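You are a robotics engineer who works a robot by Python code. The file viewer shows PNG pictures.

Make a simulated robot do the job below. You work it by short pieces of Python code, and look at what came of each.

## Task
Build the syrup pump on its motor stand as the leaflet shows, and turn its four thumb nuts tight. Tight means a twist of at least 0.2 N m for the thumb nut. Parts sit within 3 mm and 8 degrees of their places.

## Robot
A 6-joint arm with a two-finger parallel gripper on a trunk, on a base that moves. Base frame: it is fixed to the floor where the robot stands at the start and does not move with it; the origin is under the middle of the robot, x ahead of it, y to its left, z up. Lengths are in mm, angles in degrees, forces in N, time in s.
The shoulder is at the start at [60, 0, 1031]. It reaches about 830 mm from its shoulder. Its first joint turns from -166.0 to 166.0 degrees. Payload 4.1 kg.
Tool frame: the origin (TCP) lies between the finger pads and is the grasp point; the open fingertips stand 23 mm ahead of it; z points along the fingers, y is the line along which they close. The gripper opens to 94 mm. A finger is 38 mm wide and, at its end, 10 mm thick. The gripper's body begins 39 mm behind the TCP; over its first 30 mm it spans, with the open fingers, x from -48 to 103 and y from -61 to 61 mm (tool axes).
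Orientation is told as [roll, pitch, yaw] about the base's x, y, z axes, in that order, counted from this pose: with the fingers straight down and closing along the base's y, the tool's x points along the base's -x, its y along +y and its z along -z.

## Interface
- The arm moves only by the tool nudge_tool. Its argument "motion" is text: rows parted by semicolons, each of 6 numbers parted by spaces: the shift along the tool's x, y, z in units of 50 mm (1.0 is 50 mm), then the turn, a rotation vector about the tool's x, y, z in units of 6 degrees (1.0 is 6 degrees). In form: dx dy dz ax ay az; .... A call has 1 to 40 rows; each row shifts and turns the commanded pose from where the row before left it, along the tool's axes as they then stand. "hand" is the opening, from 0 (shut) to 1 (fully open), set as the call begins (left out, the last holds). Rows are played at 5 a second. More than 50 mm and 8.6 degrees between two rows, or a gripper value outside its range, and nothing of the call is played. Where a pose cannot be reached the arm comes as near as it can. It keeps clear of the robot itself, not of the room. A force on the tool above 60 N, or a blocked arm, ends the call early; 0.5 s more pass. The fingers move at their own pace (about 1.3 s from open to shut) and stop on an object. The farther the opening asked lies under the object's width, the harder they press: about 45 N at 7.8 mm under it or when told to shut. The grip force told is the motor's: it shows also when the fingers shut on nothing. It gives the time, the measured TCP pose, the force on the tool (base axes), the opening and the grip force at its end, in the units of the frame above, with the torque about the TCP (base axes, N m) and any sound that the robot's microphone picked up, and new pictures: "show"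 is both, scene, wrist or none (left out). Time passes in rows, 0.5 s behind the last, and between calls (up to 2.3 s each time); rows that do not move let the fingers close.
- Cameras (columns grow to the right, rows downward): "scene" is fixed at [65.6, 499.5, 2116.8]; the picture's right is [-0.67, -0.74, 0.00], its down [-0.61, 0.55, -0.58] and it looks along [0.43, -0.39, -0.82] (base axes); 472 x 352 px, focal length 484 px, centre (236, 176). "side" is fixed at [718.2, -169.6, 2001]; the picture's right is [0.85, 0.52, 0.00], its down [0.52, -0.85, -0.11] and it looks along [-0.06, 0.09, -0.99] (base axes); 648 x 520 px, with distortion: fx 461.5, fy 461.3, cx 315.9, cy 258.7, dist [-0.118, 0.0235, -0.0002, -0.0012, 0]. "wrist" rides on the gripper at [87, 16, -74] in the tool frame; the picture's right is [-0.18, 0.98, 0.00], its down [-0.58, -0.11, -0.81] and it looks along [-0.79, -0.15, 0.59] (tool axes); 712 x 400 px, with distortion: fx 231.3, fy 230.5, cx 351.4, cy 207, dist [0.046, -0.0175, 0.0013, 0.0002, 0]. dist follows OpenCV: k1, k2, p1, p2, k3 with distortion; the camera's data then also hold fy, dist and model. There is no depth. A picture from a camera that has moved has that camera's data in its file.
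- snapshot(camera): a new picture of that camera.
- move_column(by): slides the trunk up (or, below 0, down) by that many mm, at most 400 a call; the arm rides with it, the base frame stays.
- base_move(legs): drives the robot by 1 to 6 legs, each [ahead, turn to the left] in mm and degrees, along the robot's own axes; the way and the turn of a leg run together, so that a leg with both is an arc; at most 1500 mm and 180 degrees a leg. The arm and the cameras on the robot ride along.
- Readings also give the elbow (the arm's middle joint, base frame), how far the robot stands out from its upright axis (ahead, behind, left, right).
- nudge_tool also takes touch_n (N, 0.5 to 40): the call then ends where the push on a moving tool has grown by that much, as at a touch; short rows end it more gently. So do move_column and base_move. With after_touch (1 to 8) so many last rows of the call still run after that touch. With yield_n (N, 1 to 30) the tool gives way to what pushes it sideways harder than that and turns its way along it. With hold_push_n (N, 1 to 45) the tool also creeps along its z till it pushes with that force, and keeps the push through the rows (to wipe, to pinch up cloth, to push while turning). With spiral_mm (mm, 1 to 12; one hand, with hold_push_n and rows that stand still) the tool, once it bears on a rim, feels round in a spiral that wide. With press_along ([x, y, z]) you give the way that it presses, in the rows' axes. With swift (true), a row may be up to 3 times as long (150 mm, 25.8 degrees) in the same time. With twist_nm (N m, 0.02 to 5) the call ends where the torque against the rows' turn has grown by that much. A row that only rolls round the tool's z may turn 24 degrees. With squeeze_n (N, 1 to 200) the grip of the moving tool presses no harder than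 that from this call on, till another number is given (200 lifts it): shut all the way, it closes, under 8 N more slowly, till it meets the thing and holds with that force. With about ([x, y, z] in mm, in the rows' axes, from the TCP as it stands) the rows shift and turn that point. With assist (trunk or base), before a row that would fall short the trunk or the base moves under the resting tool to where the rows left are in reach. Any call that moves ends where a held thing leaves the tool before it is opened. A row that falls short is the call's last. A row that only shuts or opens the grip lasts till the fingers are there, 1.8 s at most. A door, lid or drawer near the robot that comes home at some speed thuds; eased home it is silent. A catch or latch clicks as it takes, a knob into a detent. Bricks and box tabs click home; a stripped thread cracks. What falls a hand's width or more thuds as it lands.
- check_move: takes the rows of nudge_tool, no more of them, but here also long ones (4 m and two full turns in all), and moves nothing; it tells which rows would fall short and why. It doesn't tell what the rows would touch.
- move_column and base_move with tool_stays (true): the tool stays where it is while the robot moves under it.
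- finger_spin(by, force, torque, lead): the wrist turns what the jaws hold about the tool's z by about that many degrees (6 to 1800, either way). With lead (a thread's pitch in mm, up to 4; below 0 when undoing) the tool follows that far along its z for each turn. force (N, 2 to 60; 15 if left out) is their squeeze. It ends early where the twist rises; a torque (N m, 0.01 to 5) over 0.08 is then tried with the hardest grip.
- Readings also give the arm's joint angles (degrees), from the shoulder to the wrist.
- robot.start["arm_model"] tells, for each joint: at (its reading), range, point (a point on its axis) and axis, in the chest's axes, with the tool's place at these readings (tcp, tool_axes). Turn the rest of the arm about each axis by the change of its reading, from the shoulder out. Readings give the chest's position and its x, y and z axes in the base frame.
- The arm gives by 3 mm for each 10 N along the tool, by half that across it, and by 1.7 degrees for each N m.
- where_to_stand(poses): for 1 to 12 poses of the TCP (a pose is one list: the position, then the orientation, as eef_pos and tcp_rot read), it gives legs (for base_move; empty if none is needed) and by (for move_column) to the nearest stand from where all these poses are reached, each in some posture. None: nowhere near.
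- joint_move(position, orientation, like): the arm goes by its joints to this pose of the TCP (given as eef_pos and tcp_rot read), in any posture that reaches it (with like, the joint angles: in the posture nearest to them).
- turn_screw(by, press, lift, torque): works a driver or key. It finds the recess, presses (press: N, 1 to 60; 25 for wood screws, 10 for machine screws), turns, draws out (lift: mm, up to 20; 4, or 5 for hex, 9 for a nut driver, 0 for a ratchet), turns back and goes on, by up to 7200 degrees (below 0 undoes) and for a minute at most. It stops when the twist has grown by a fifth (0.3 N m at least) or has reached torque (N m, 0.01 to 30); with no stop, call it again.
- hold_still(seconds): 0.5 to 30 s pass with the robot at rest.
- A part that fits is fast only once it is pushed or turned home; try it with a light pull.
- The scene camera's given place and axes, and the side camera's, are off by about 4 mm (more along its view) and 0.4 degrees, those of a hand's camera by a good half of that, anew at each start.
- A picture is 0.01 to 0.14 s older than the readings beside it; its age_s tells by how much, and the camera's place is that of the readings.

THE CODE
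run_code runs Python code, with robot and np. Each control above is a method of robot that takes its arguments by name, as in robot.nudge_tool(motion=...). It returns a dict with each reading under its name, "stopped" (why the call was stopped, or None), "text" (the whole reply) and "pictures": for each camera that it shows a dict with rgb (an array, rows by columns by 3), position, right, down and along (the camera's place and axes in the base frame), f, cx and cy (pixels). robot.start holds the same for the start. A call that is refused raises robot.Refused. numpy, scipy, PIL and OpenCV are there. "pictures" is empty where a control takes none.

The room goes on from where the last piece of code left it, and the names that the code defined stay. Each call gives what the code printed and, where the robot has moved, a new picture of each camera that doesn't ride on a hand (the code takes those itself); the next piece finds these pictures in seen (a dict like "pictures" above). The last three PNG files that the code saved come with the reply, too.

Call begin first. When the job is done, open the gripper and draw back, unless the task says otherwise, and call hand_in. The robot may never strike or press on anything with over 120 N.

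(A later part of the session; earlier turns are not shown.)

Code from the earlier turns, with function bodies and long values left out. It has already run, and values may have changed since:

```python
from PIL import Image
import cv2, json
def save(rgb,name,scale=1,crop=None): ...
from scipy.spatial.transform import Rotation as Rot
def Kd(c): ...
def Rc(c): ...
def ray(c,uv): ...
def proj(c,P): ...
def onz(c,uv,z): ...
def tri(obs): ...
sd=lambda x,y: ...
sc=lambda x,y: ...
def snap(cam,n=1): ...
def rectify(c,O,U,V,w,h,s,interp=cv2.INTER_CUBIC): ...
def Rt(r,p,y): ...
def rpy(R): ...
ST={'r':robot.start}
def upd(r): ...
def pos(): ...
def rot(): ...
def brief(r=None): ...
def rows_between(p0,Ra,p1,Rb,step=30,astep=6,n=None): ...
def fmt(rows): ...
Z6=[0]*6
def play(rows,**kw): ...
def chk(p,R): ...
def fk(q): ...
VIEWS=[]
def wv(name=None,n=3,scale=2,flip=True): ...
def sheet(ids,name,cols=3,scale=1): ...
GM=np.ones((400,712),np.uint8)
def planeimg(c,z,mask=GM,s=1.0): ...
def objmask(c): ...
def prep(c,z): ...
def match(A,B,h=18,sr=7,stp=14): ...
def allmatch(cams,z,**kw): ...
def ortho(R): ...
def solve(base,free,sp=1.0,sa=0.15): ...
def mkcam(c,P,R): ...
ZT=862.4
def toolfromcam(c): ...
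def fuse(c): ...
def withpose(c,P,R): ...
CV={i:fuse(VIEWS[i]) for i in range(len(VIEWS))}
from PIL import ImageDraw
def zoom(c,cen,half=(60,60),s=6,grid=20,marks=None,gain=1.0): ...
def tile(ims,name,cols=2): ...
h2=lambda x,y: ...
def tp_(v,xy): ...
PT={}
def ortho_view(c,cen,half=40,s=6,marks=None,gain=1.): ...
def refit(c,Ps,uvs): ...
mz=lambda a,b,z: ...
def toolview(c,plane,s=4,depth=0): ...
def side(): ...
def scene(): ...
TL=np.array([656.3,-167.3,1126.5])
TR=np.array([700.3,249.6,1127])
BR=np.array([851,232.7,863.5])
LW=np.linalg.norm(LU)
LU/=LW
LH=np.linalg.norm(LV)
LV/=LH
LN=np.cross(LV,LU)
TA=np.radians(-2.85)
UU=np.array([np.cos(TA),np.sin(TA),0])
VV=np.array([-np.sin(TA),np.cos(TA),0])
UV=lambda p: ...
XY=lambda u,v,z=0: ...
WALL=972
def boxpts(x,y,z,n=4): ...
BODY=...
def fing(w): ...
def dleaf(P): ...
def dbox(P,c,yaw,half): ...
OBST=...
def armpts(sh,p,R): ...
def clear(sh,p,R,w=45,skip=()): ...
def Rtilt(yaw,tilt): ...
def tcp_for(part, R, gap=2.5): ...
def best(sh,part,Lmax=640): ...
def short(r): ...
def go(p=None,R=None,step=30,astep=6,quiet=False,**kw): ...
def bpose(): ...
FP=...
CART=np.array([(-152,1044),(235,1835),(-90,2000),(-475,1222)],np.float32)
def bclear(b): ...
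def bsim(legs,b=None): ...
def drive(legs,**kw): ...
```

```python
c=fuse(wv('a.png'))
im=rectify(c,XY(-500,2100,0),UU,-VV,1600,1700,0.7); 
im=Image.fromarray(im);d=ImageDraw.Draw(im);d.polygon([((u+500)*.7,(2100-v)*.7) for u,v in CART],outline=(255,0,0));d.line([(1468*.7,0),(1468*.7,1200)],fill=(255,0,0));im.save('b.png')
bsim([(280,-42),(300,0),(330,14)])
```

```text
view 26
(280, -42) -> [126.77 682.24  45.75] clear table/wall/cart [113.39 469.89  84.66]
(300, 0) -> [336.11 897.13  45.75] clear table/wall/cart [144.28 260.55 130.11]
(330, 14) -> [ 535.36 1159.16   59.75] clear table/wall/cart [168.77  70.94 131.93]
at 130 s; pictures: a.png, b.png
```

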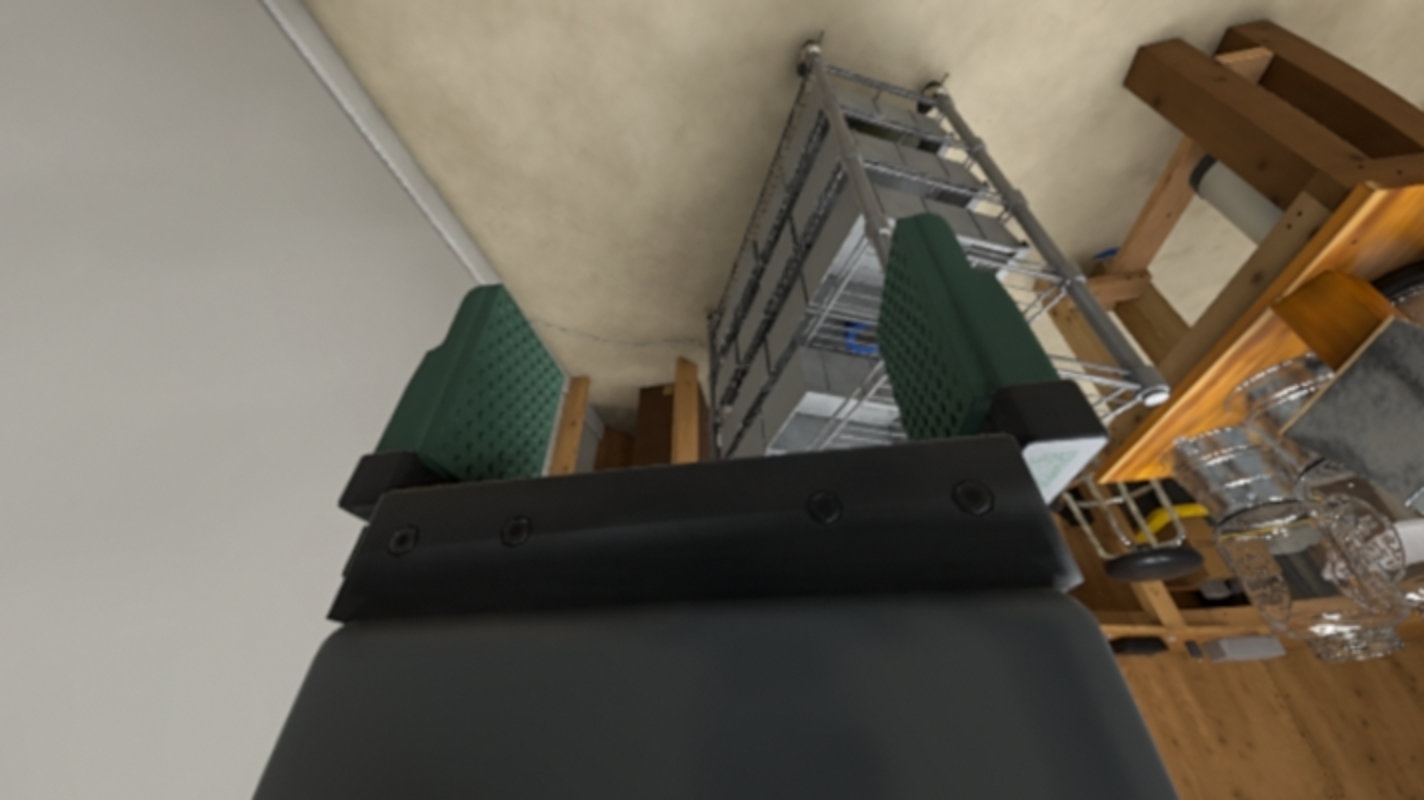

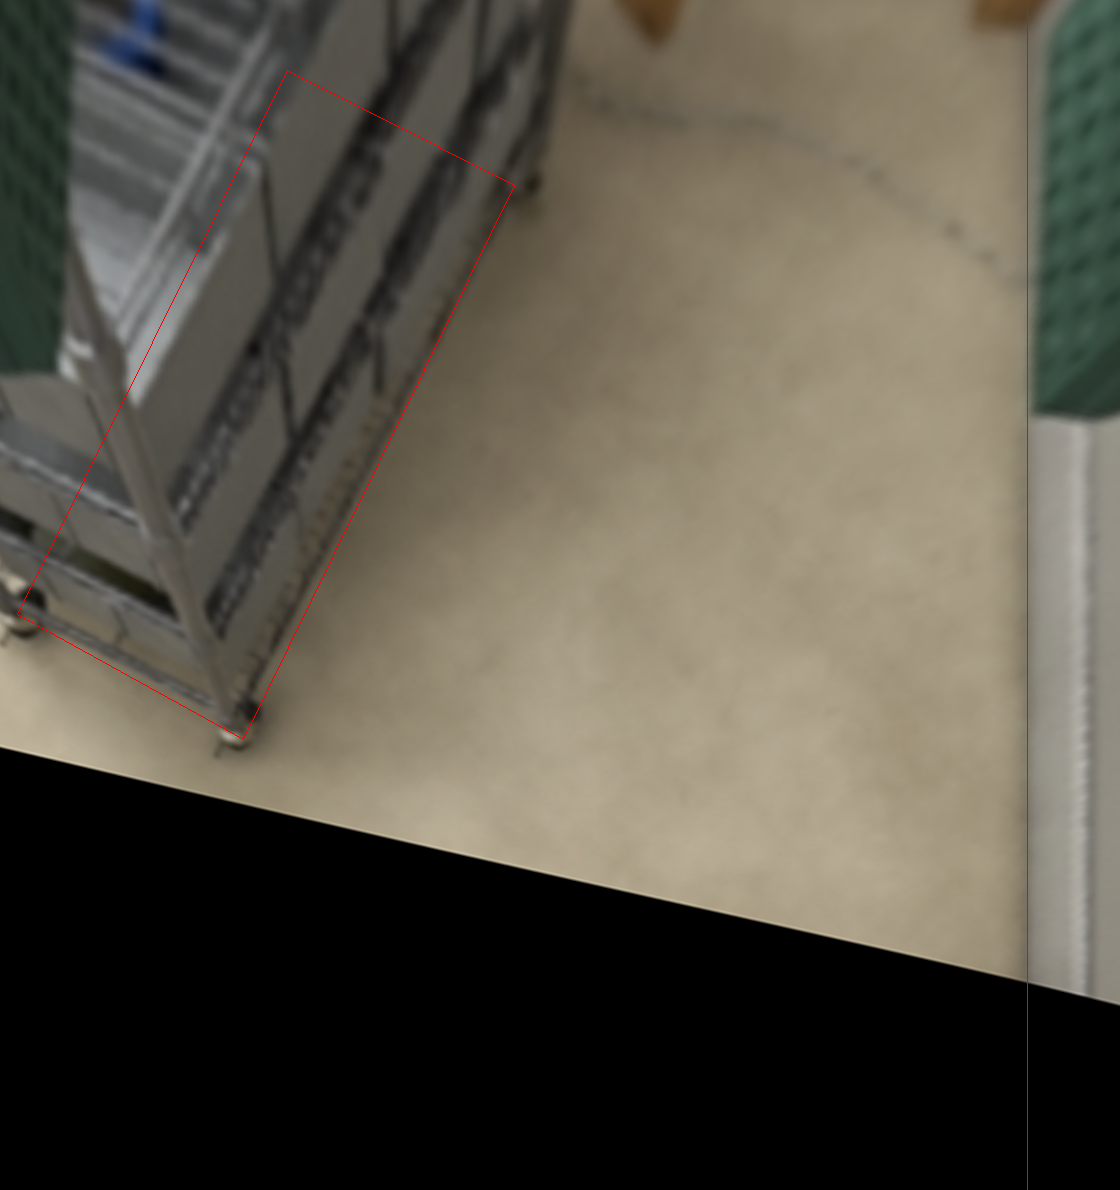

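```python
drive([(280,-42),(300,0)])
b=bsim([(330,24),(200,0),(0,-146)])
```

```text
t 133.8 pos [546.8, 1046.6, 1331.5] rot [0.2, -0.3, 43.4] F [-0.1, -0.1, 0.5] M [-0.03, 0.03, 0.01] w 94.1 g 0.1 | stop: None []
base uv [332.   904.9   46.65] [376.6, 887.3, 43.8]
(330, 24) -> [ 502.44 1184.67   70.65] clear table/wall/cart [176.16 126.32 127.95]
(200, 0) -> [ 568.7  1373.37   70.65] clear table/wall/cart [491.33  60.06 152.65]
(0, -146) -> [ 568.7  1373.37  -75.35] clear table/wall/cart [634.03  26.49  79.87]
at 134 s; pictures: scene, side
```

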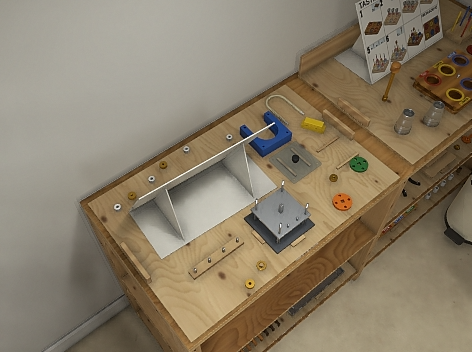

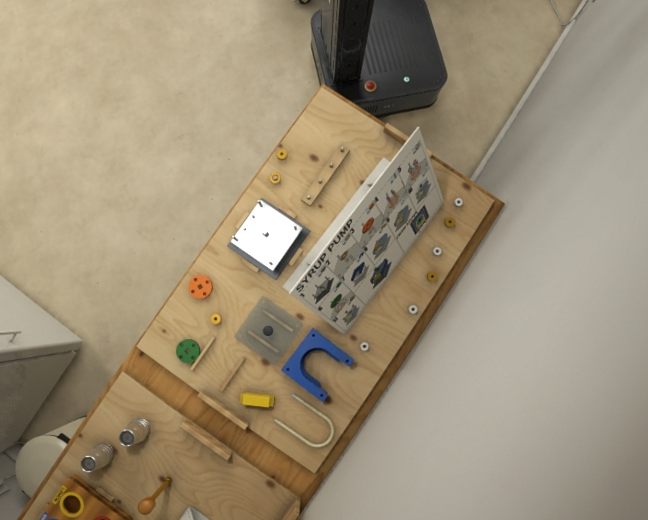

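```python
drive([(330,24),(200,0)])
b=bpose(); print(bsim([(0,-75.5-b[2])]))
if b[0]<585: drive([(0,-75.5-b[2])])
b=bpose(); bsim([(400,-8),(320,-6.5)])
c=fuse(wv('a.png'))
```

```text
t 137.2 pos [726.1, 1558.1, 1331.7] rot [0.3, -0.3, 67.5] F [-0.4, 0.0, 0.6] M [0.05, -0.03, -0.02] w 94.1 g 0.0 | stop: None []
base uv [ 564.5  1371.1    70.45] [632.0, 1341.3, 67.6]
(0, np.float64(-145.95)) -> [ 564.5 1371.1  -75.5] clear table/wall/cart [631.75  30.68  77.12]
[ 564.5 1371.1  -75.5]
t 143.5 pos [685.1, 1110.4, 1332.1] rot [0.2, -0.3, -77.4] F [0.2, -0.9, -0.5] M [0.0, 0.03, -0.01] w 94.1 g 0.1 | stop: None []
base uv [ 569.3  1369.8   -74.15] [636.7, 1339.8, -77.0]
(400, -8) -> [651.37 978.64 -82.15] clear table/wall/cart [321.16  12.35  90.17]
(320, -6.5) -> [677.02 659.84 -88.65] clear table/wall/cart [ 30.55   7.7  338.64]
view 27
at 143 s; pictures: scene, side, a.png
```

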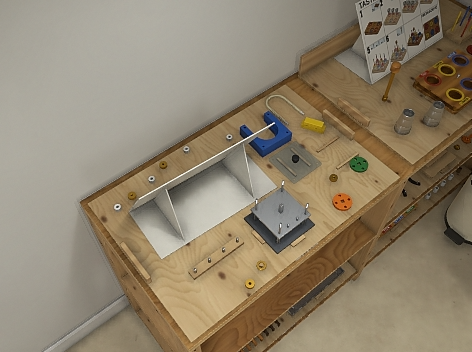

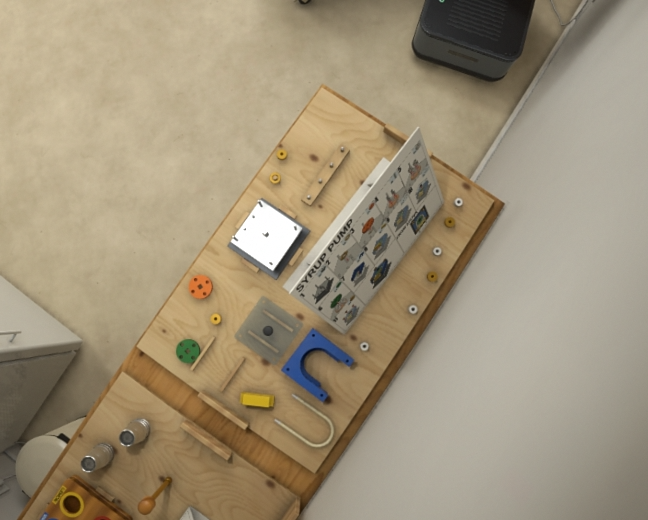

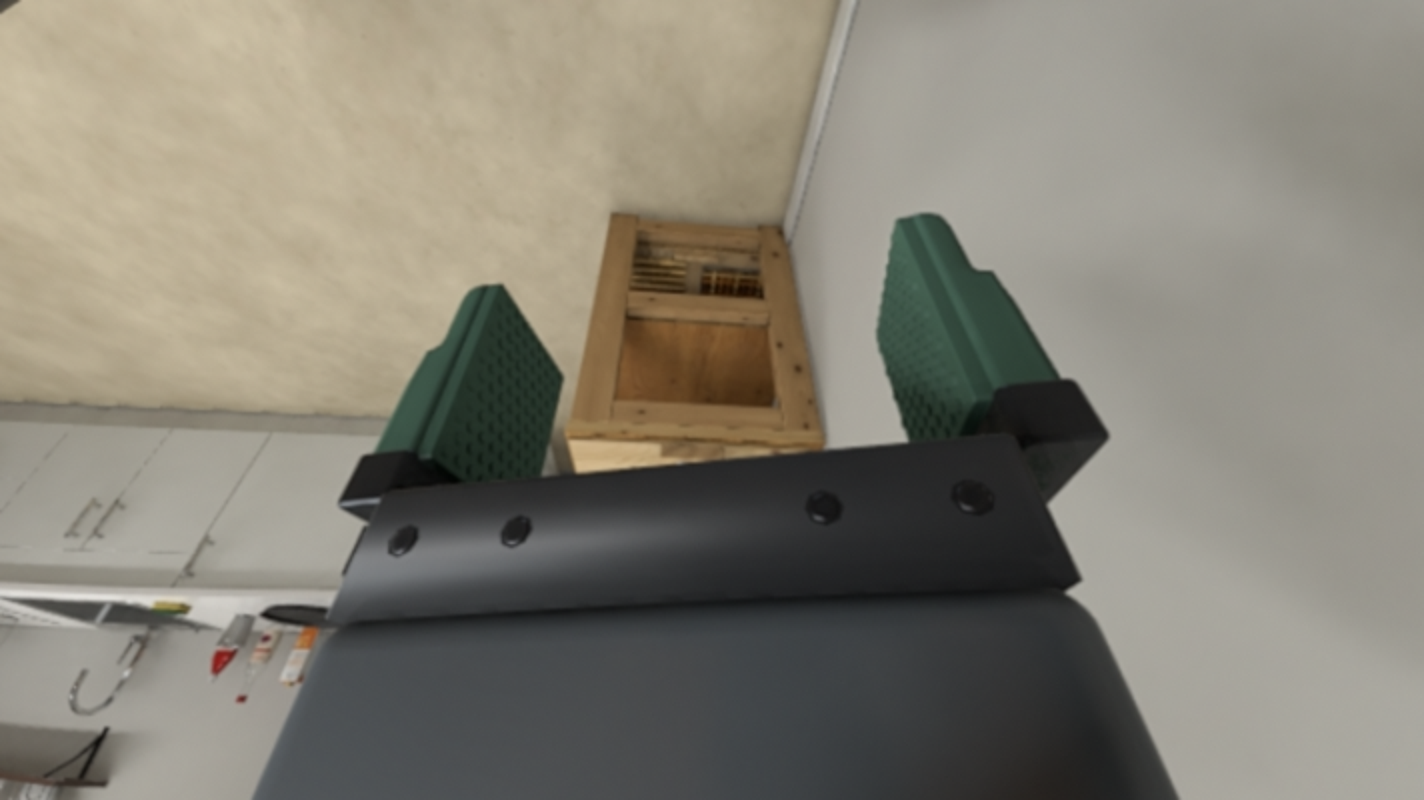

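```python
drive([(250,-5.5)])
for i in range(2):
    b=bpose(); L=b[1]-640; phi=b[2]+90
    # straight part s then an arc to heading -90
    print(b, 'end u with one arc', b[0]+L*np.sin(np.radians(phi/2)))
    d=170; want=np.degrees(2*(674-b[0])/L)
    nxt=np.clip(np.degrees((2*(674-b[0])-d*np.radians(phi))/L),0,phi)
    e=bsim([(d,nxt-phi)])
    if bclear(e)[1]<10: print('too near'); break
    drive([(d,nxt-phi)])
```

```text
t 145.3 pos [703.4, 866.1, 1331.0] rot [0.2, -0.3, -83.3] F [0.6, -0.4, -0.5] M [-0.03, 0.03, 0.02] w 94.1 g 0.0 | stop: None []
base uv [ 624.2  1132.4   -80.45] [679.7, 1100.0, -83.3]
[ 624.2  1132.4   -80.45] end u with one arc 665.1888696197719
(170, np.float64(-1.2576368003594744)) -> [650.56 964.46 -81.71] clear table/wall/cart [305.19  11.5  242.88]
t 147.2 pos [718.1, 696.4, 1331.5] rot [0.2, -0.3, -84.5] F [0.5, -0.1, -0.3] M [0.01, 0.0, -0.04] w 94.1 g 0.1 | stop: None []
base uv [647.3  963.8  -81.55] [694.4, 930.4, -84.4]
[647.3  963.8  -81.55] end u with one arc 671.1554309484673
(170, np.float64(-3.4373544595472287)) -> [667.22 795.   -84.99] clear table/wall/cart [149.38   7.54 338.74]
too near
at 147 s; pictures: scene, side
```

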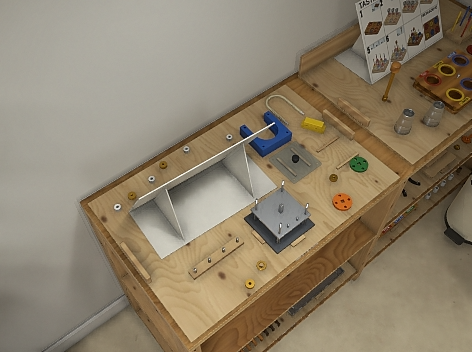

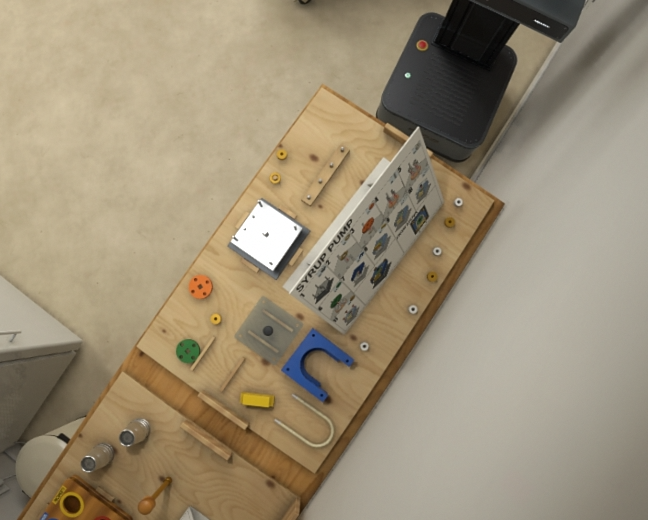

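```python
drive([(165,-3.8)])
b=bpose(); L=b[1]-665; bsim([(L,-89.5-b[2])]); drive([(L,-89.5-b[2])])
c=fuse(wv('a.png'))
save(zoom(side(),(440,110),(100,100),5),'b.png')
```

```text
t 148.7 pos [714.6, 533.0, 1331.0] rot [0.2, -0.4, -88.3] F [0.4, 0.9, -0.6] M [-0.02, -0.02, -0.01] w 94.1 g 0.0 | stop: None []
base uv [668.4  802.7  -85.15] [707.5, 768.5, -88.0]
(np.float64(137.70000000000005), np.float64(-4.349999999999994)) -> [674.82 665.18 -89.5 ] clear table/wall/cart [ 39.84   7.17 432.23]
t 150.2 pos [694.1, 394.2, 1331.5] rot [0.2, -0.3, -93.0] F [0.2, -0.1, -0.5] M [0.02, 0.01, 0.01] w 94.1 g 0.1 | stop: None []
base uv [674.4  664.5  -89.75] [706.6, 630.1, -92.6]
view 28
at 150 s; pictures: scene, side, a.png, b.png
```

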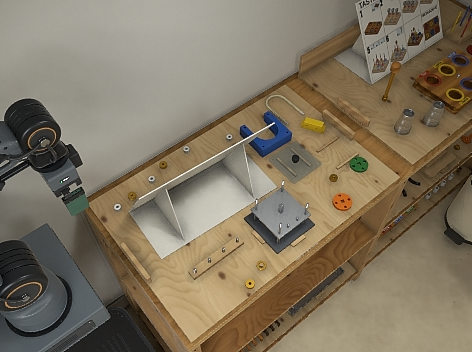

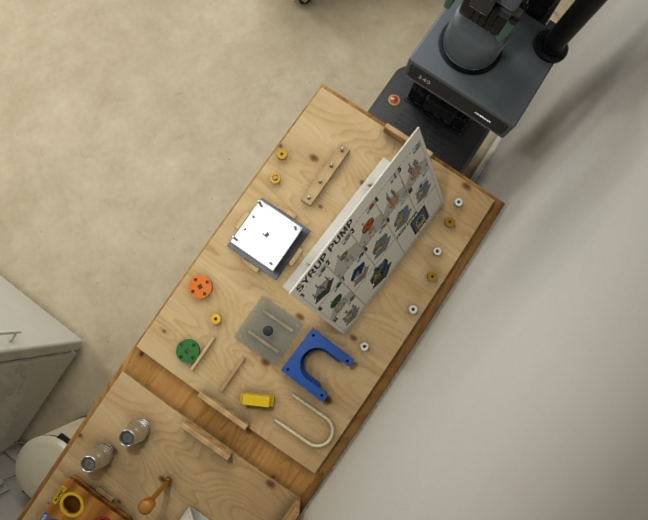

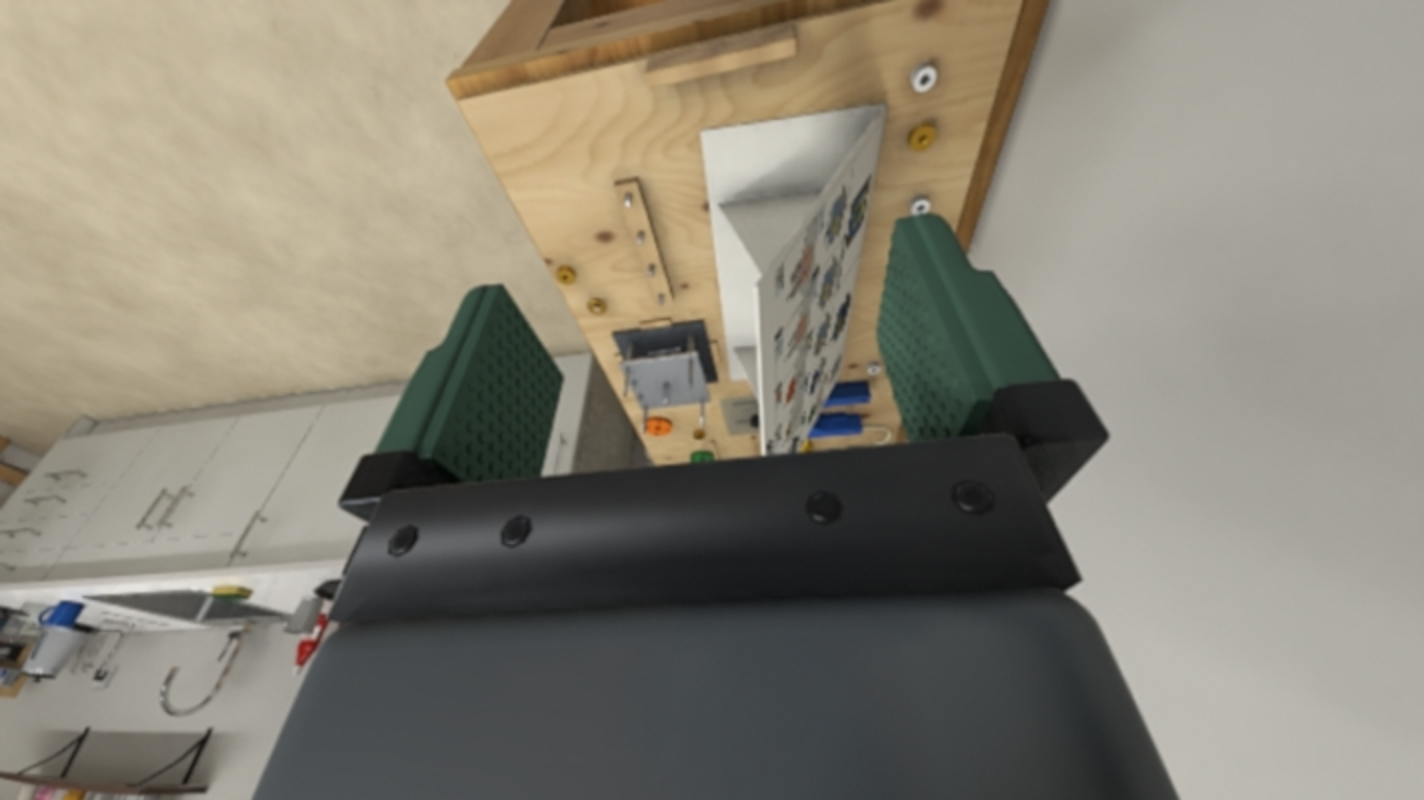

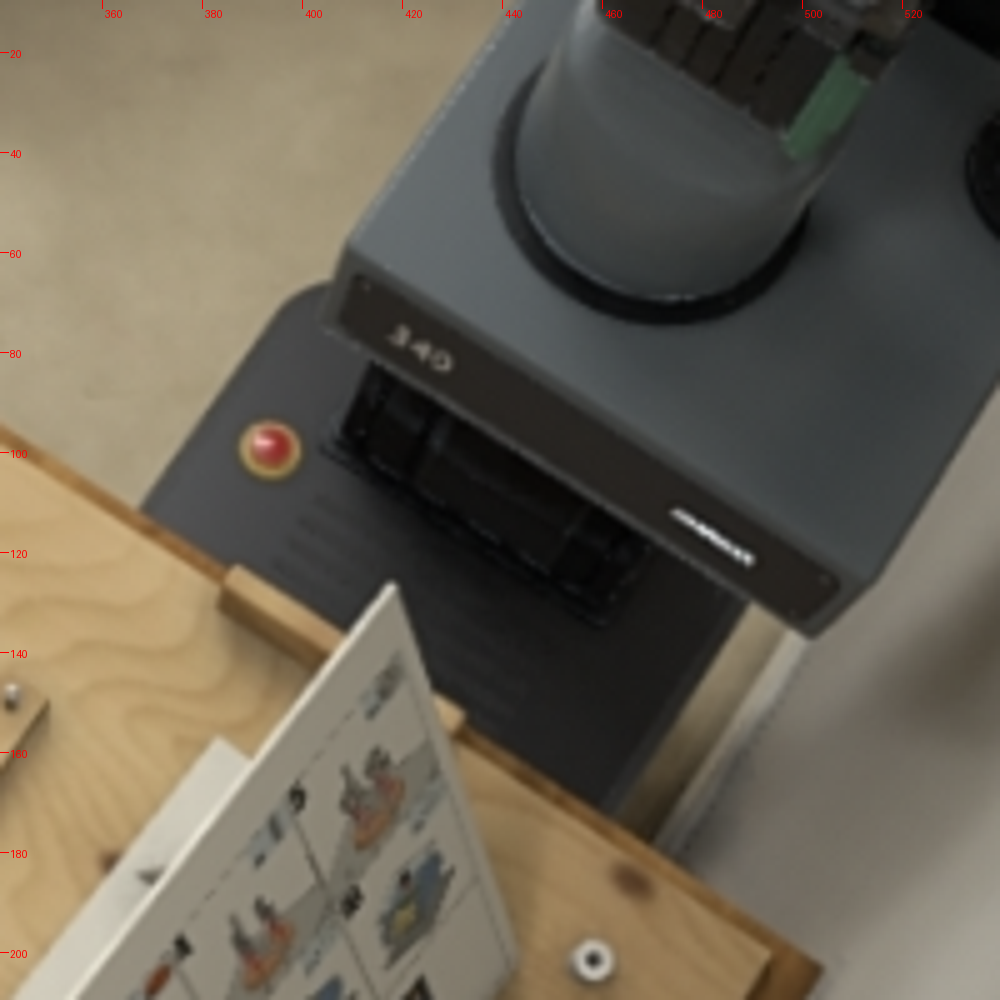

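```python
c27=fuse(VIEWS[27]);c28=fuse(VIEWS[28])
print(UV(onz(c27,h2(612,213),0)),UV(onz(c27,h2(783,228),0)),UV(onz(c27,h2(567,432),ZT-25)))
for k,uv,z in (('w1',(924,78),876),('n1',(922,137),876),('w2',(920,207),876),('nutA',(566,275),876),('spacer',(597,306),874),('w4',(873,370),876),('orange',(657,427),871)):
    print(k,onz(c28,h2(*uv),z),PT[k])
print(UV(onz(c28,h2(447,80),ZT-4)),UV(onz(c28,h2(1048,5),ZT-4)),UV(onz(c28,h2(968,250),ZT-4)))
```

```text
(407.1, 367.2) (968.0, 361.6) (397.7, 350.2)
w1 [880.74 253.04 876.  ] [881.76 252.57 875.22]
n1 [886.62 197.34 876.  ] [887.18 195.54 876.77]
w2 [895.69 115.16 876.  ] [896.64 114.32 876.05]
nutA [438.62 126.44 876.  ] [434.45 122.11 876.19]
spacer [455.93  64.28 874.  ] [453.39  60.29 874.38]
w4 [ 858.93 -179.3   876.  ] [ 862.13 -181.22  874.99]
orange [ 440.64 -264.58  871.  ] [ 441.13 -269.12  871.07]
(406.8, 375.6) (970.8, 327.0) (969.8, 71.0)
at 150 s; pictures: none, as the robot has not moved
```

```python
drive([(26,0)])
def shoulder():
    r=ST['r'];return np.array(r['chest position'])+60*np.array(r['chest axes'][0])
def path_clear(p0,Ra,p1,Rb,w=94,n=12,skip=()):
    rv=Rot.from_matrix(Ra.T@Rb).as_rotvec();m={}
    for t in np.linspace(0,1,n+1)[1:]:
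        o=clear(shoulder(),p0+(np.array(p1)-p0)*t,Ra@Rot.from_rotvec(rv*t).as_matrix(),w,skip)
        for k,v in o.items(): m[k]=max(m.get(k,0),v) if k=='L' else min(m.get(k,1e9),v)
    return {k:int(v) for k,v in m.items()}
def plan_ok(ps,w=94,marg=8,verbose=True,skip=()):
    p,R=pos(),rot();ok=True;rows=[]
    for q,Rq in ps:
        m=path_clear(p,R,q,Rq,w,skip=skip);bad=min(v for k,v in m.items() if k!='L')<marg or m['L']>651
        if verbose or bad: print(np.array(q).round(),rpy(Rq).round(),m,'BAD' if bad else '')
        ok&=not bad; rows+=rows_between(p,R,q,Rq,150,20);p,R=np.array(q,float),Rq
    if len(rows)<=40:
        t=robot.check_move(motion=fmt(rows))['text']
        if 'every row' not in t: print(t); ok=False
    return ok
TD=np.degrees(TA)
ps=[(XY(740,300,1300),Rt(0,0,-110)),(XY(800,230,1220),Rt(0,0,-180+TD)),(XY(800,200,1080),Rt(0,0,-180+TD))]
if plan_ok(ps):
    for q,R in ps: go(q,R,quiet=True)
    upd(robot.hold_still(seconds=0.5));c=fuse(wv('a.png'))
    save(rectify(c,TL,LU,LV,LW,LH,3.5),'b.png')
print(ST['r']['joint angles'],UV(shoulder()))
```

```text
t 151.0 pos [693.8, 368.2, 1330.6] rot [0.2, -0.4, -93.0] F [0.2, -0.3, 0.2] M [-0.02, -0.02, -0.02] w 94.1 g 0.0 | stop: None []
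base uv [675.6  636.2  -89.65] [706.4, 601.8, -92.5]
[ 754.  263. 1300.] [   0.    0. -110.] {'L': 429, 'leafG': 147, 'wallG': 167, 'tableB': 476, 'leafA': 237, 'wallA': 178, 'housing': 576, 'block': 276, 'stand': 424} 
[ 810.  190. 1220.] [  0.   0. 177.] {'L': 441, 'leafG': 106, 'wallG': 63, 'tableB': 396, 'leafA': 194, 'wallA': 117, 'housing': 452, 'block': 276, 'stand': 332} 
[ 809.  160. 1080.] [  0.   0. 177.] {'L': 436, 'leafG': 44, 'wallG': 63, 'tableB': 256, 'leafA': 91, 'wallA': 117, 'housing': 350, 'block': 180, 'stand': 245} 
view 29
[-17.9, 15.6, 0.0, 114.6, 0.1, 50.0, 107.9] (676.0, 576.9)
at 158 s; pictures: scene, side, a.png, b.png
```

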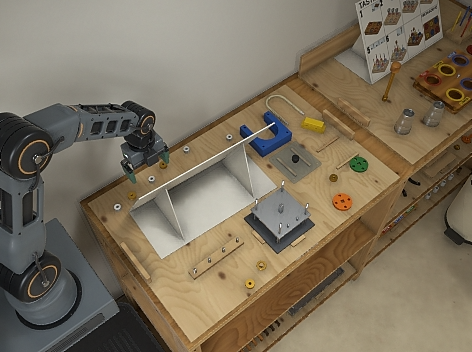

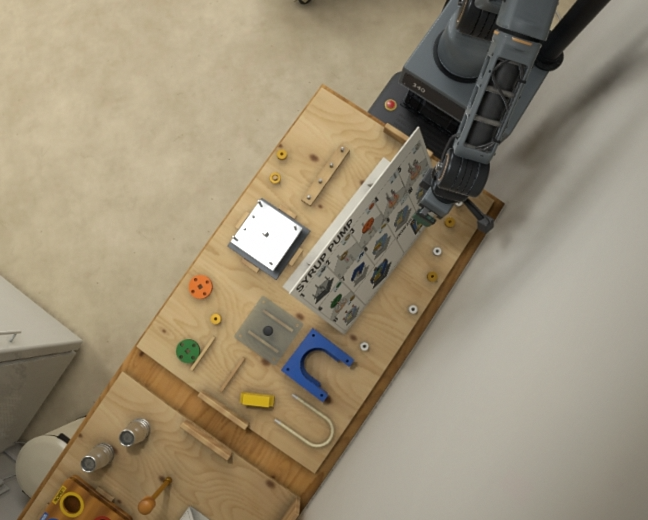

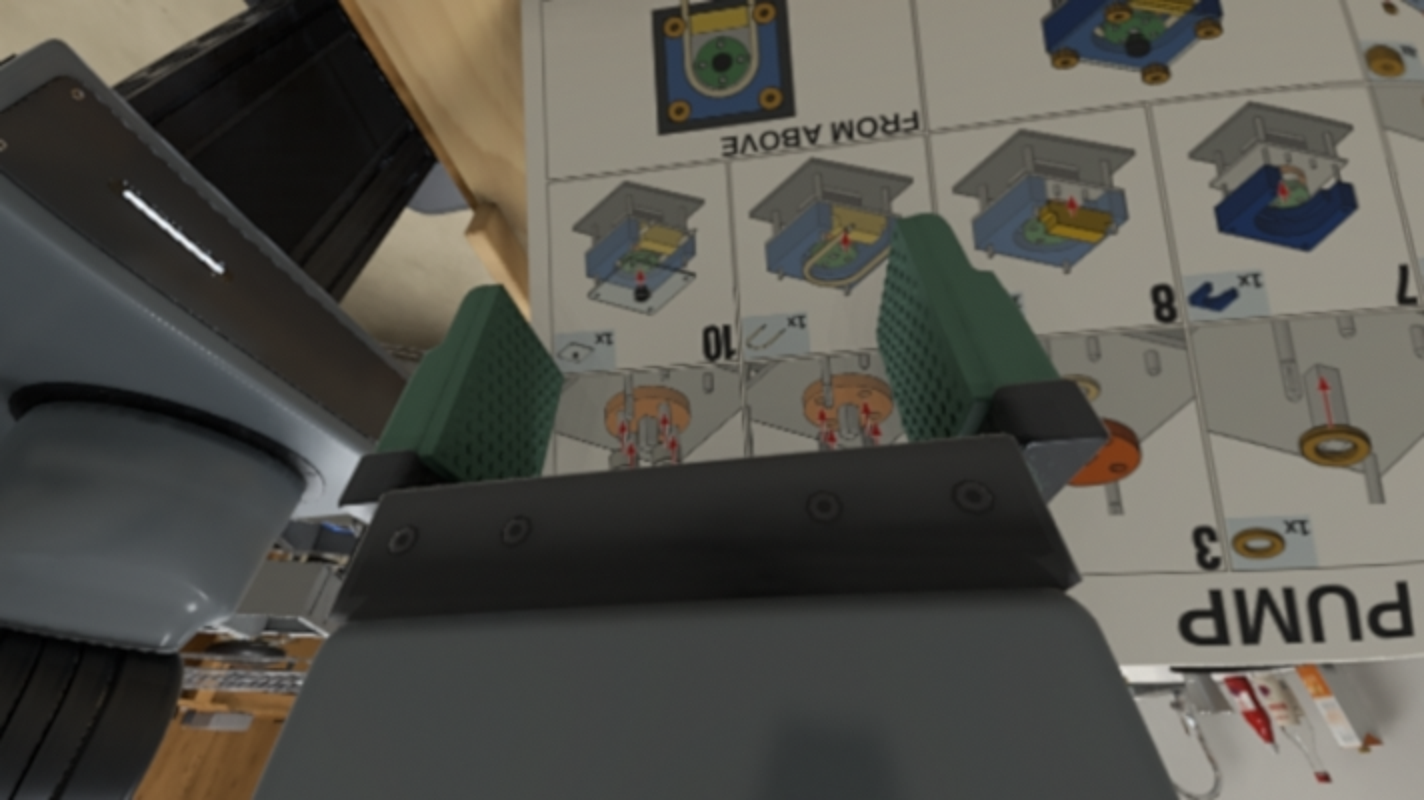

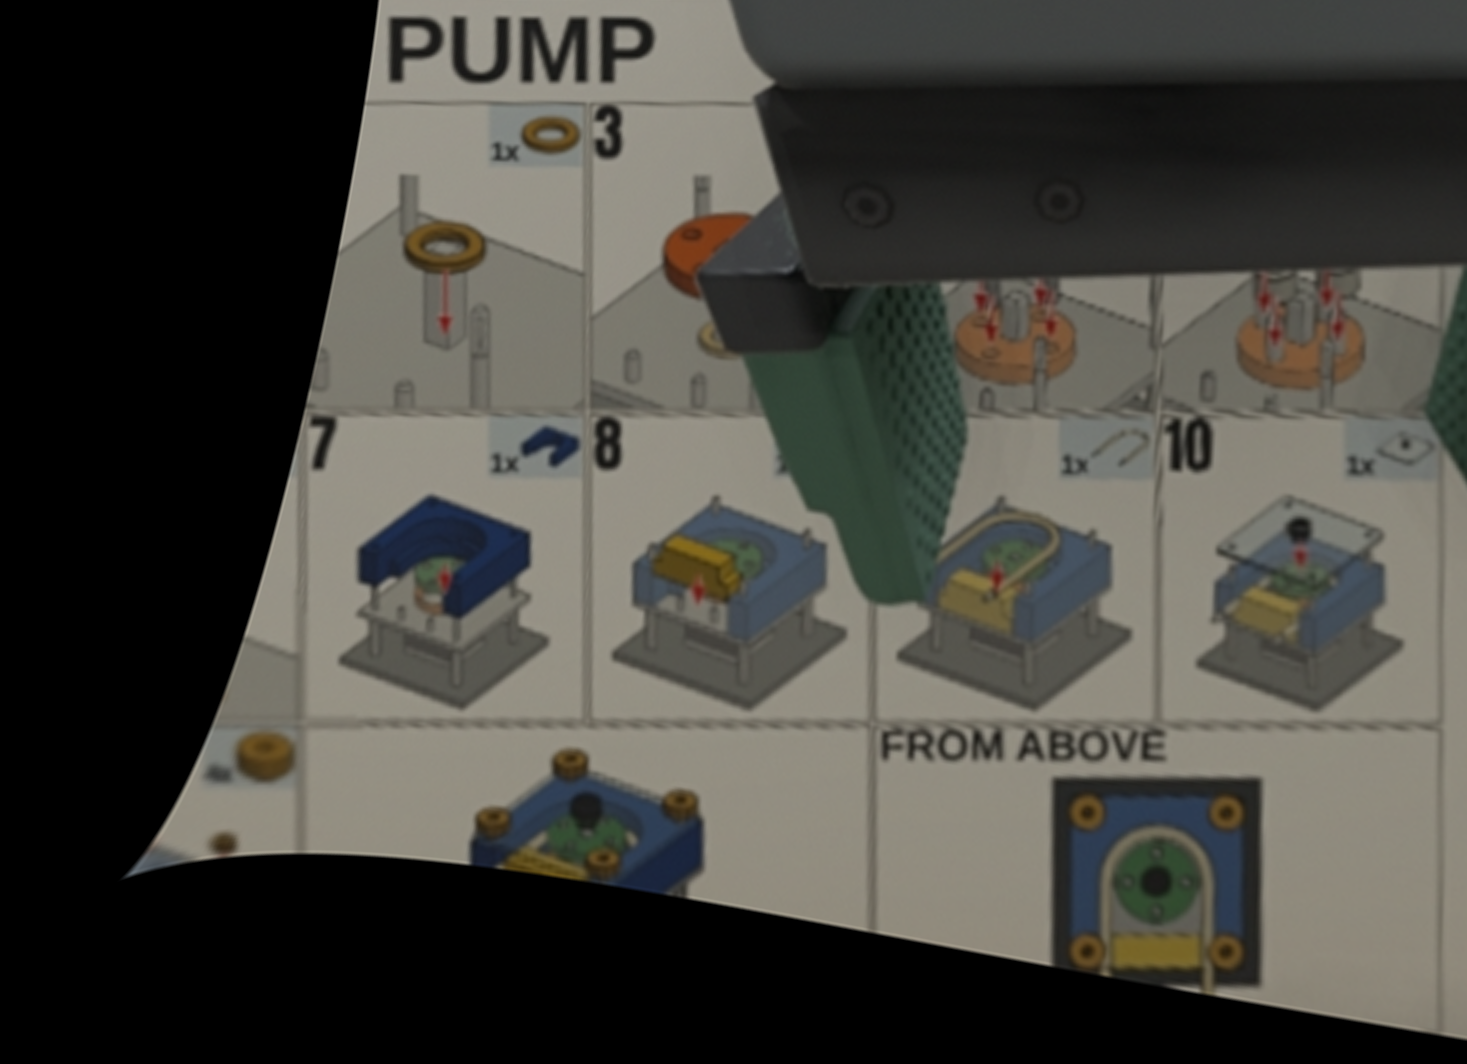

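```python
RL=Rt(0,0,-180+TD);LIDS=[29]
ps=[(XY(840,200,985),RL),(XY(838,80,985),RL),(XY(830,0,1000),Rt(0,0,-165+TD)),(XY(795,60,1050),RL),(XY(795,190,1055),RL),(XY(755,200,1130),RL),(XY(750,60,1125),RL),(XY(750,-30,1120),Rt(0,0,-165+TD))]
if plan_ok(ps):
    for q,R in ps:
        r=go(q,R,quiet=True)
        if r['stopped']: break
        upd(robot.hold_still(seconds=0.5));wv(n=4);LIDS.append(len(VIEWS)-1)
def leafmosaic(s=6):
    best_=None
    for i in LIDS:
        c=fuse(VIEWS[i]);im=rectify(c,TL,LU,LV,LW,LH,s).astype(np.float32);m=rectify(dict(c,rgb=GM*255),TL,LU,LV,LW,LH,s,cv2.INTER_LINEAR)>250
        xs,ys=np.meshgrid(np.arange(im.shape[1])/s,np.arange(im.shape[0])/s);P=TL+xs[...,None]*LU+ys[...,None]*LV-c['position']
        dd=np.linalg.norm(P,axis=2);q=np.abs(P@LN)/dd**2/np.sqrt(np.clip((P@c['along'])/dd,.3,1))*m
        im*=190/np.percentile(im[m].mean(1),75)
        if best_ is None: best_=q;out=im
        else: k=q>best_;out[k]=im[k];best_[k]=q[k]
    return out.clip(0,255).astype(np.uint8)
LM=leafmosaic()
save(LM[150:720],'a.png',0.7);save(LM[700:1260,400:],'b.png',0.9);save(LM[1230:],'c.png',0.75)
```

```text
[849. 158. 985.] [  0.   0. 177.] {'L': 411, 'leafG': 31, 'wallG': 23, 'tableB': 161, 'leafA': 78, 'wallA': 77, 'housing': 321, 'block': 128, 'stand': 245} 
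[841.  38. 985.] [  0.   0. 177.] {'L': 522, 'leafG': 32, 'wallG': 24, 'tableB': 161, 'leafA': 79, 'wallA': 78, 'housing': 205, 'block': 135, 'stand': 211} 
[ 829.  -41. 1000.] [   0.    0. -168.] {'L': 597, 'leafG': 28, 'wallG': 25, 'tableB': 162, 'leafA': 83, 'wallA': 80, 'housing': 136, 'block': 233, 'stand': 198} 
[ 797.   20. 1050.] [  0.   0. 177.] {'L': 592, 'leafG': 28, 'wallG': 31, 'tableB': 180, 'leafA': 79, 'wallA': 90, 'housing': 142, 'block': 260, 'stand': 194} 
[ 803.  150. 1055.] [  0.   0. 177.] {'L': 524, 'leafG': 28, 'wallG': 68, 'tableB': 227, 'leafA': 75, 'wallA': 122, 'housing': 223, 'block': 164, 'stand': 194} 
[ 764.  162. 1130.] [  0.   0. 177.] {'L': 413, 'leafG': 28, 'wallG': 72, 'tableB': 237, 'leafA': 75, 'wallA': 126, 'housing': 333, 'block': 168, 'stand': 227} 
[ 752.   23. 1125.] [  0.   0. 177.] {'L': 542, 'leafG': 30, 'wallG': 109, 'tableB': 301, 'leafA': 92, 'wallA': 163, 'housing': 263, 'block': 227, 'stand': 189} 
[ 748.  -67. 1120.] [   0.    0. -168.] {'L': 627, 'leafG': 20, 'wallG': 108, 'tableB': 296, 'leafA': 91, 'wallA': 167, 'housing': 209, 'block': 269, 'stand': 175} 
view 30
view 31
view 32
view 33
view 34
view 35
view 36
view 37
at 172 s; pictures: scene, side, a.png, b.png, c.png
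```

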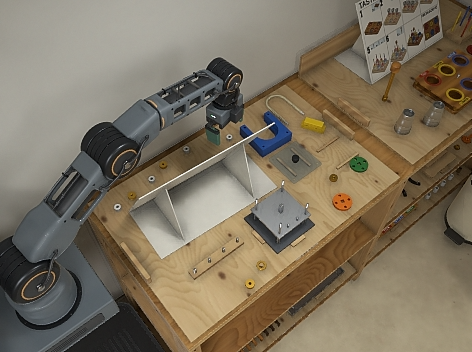

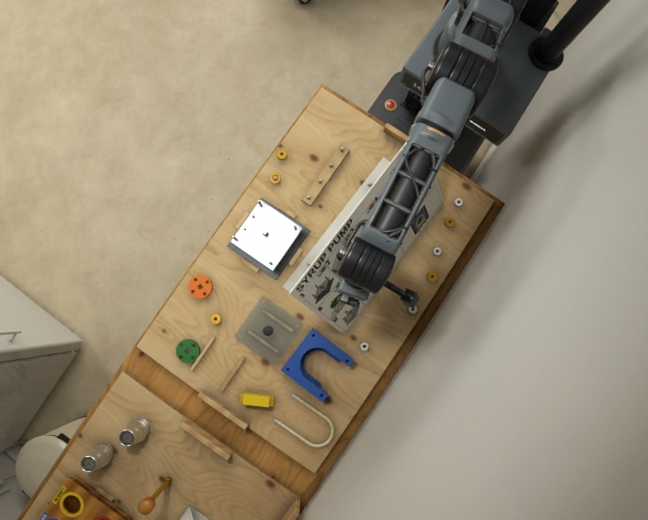

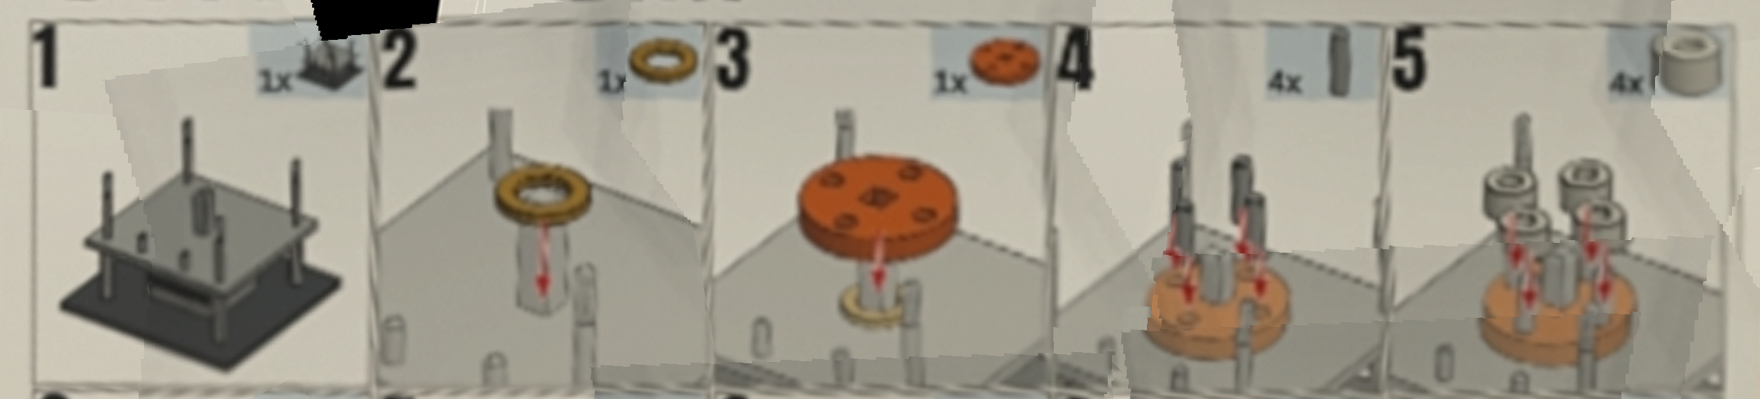

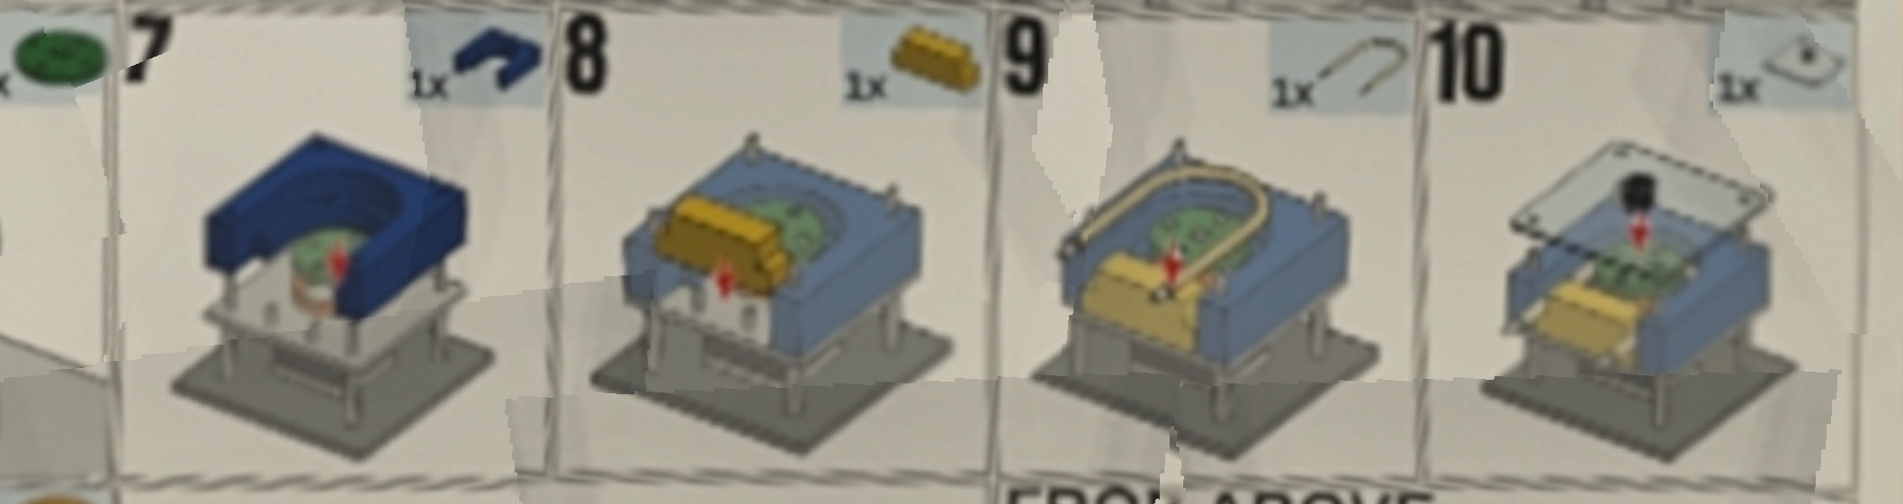

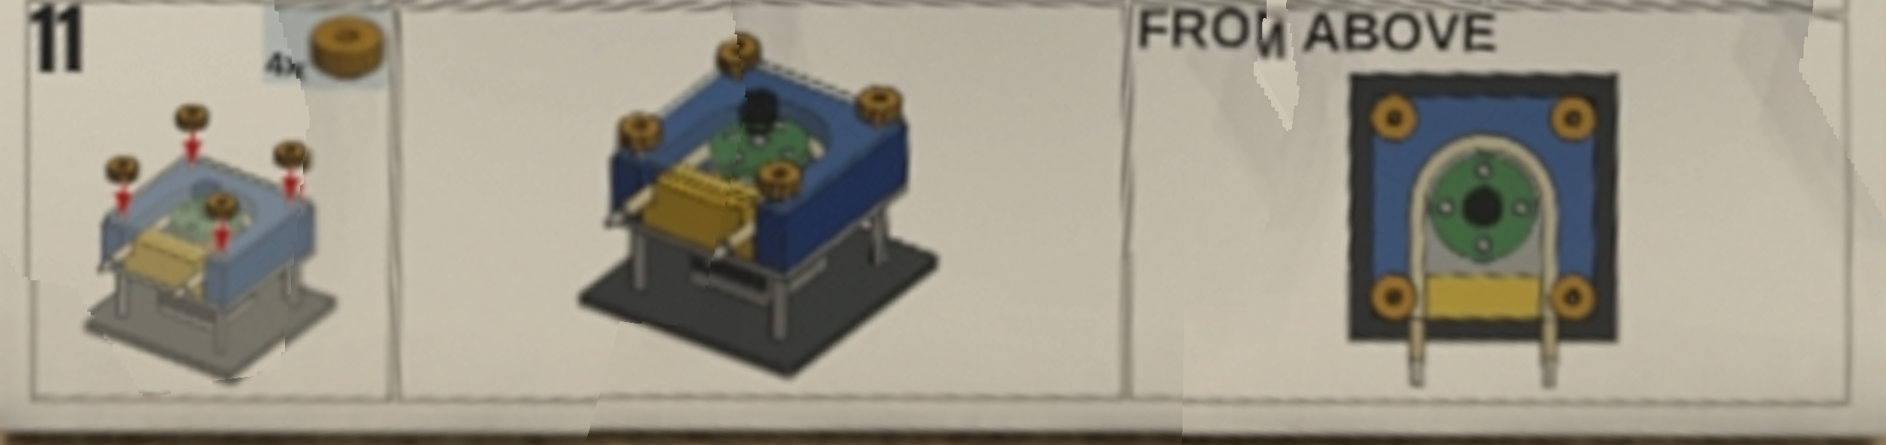

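```python
save(LM[700:1260,0:560],'c.png',1.5)
RC=Rt(0,0,-90+TD);FIDS=[]
ps=[(XY(830,60,1130),Rt(0,0,-130)),(XY(885,50,1010),RC),(XY(885,30,960),Rt(0,0,-90+TD)),(XY(885,120,960),RC),(XY(885,200,960),RC),(XY(885,280,960),RC)]
if plan_ok(ps):
    for k,(q,R) in enumerate(ps):
        r=go(q,R,quiet=True)
        if r['stopped']: break
        if k>0: upd(robot.hold_still(seconds=0.5));wv(n=3);FIDS.append(len(VIEWS)-1)
for i in FIDS+LIDS: CV[i]=fuse(VIEWS[i])
sheet(FIDS,'a.png',2)
def visible(c,P,mask=GM):
    q=Rc(c)@(np.array(P)-c['position'])
    if q[2]<0.4*np.linalg.norm(q): return False
    u,v=proj(c,P); return 12<u<700 and 12<v<390 and mask[int(v),int(u)]>0
ims=[]
for k in ('w1','n1','w2','n2','w3','w4'):
    P=np.r_[PT[k][:2],875.]
    ii=sorted([i for i in FIDS if visible(CV[i],P)],key=lambda i:np.linalg.norm(CV[i]['position']-P))[:3];print(k,ii)
    ims+=[ortho_view(CV[i],P,22,6) for i in ii]+[np.zeros((10,10,3),np.uint8)]*(3-len(ii))
tile(ims,'b.png',6)
```

```text
[ 832.   19. 1130.] [   0.    0. -130.] {'L': 620, 'leafG': 22, 'wallG': 49, 'tableB': 295, 'leafA': 94, 'wallA': 87, 'housing': 212, 'block': 272, 'stand': 177} 
[ 886.    6. 1010.] [  0.   0. -93.] {'L': 567, 'leafG': 57, 'wallG': 28, 'tableB': 186, 'leafA': 137, 'wallA': 33, 'housing': 223, 'block': 275, 'stand': 223} 
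[885. -14. 960.] [  0.   0. -93.] {'L': 585, 'leafG': 33, 'wallG': 27, 'tableB': 136, 'leafA': 113, 'wallA': 32, 'housing': 185, 'block': 267, 'stand': 238} 
[890.  76. 960.] [  0.   0. -93.] {'L': 578, 'leafG': 29, 'wallG': 27, 'tableB': 136, 'leafA': 109, 'wallA': 32, 'housing': 192, 'block': 215, 'stand': 238} 
[894. 156. 960.] [  0.   0. -93.] {'L': 496, 'leafG': 25, 'wallG': 27, 'tableB': 136, 'leafA': 105, 'wallA': 32, 'housing': 272, 'block': 152, 'stand': 256} 
[898. 236. 960.] [  0.   0. -93.] {'L': 425, 'leafG': 22, 'wallG': 27, 'tableB': 136, 'leafA': 101, 'wallA': 33, 'housing': 348, 'block': 97, 'stand': 296} 
view 38
view 39
view 40
view 41
view 42
w1 [42]
n1 [41, 42]
w2 [40, 41, 42]
n2 [40, 41]
w3 [39, 38, 40]
w4 [39, 38]
at 183 s; pictures: scene, side, c.png, a.png, b.png
```

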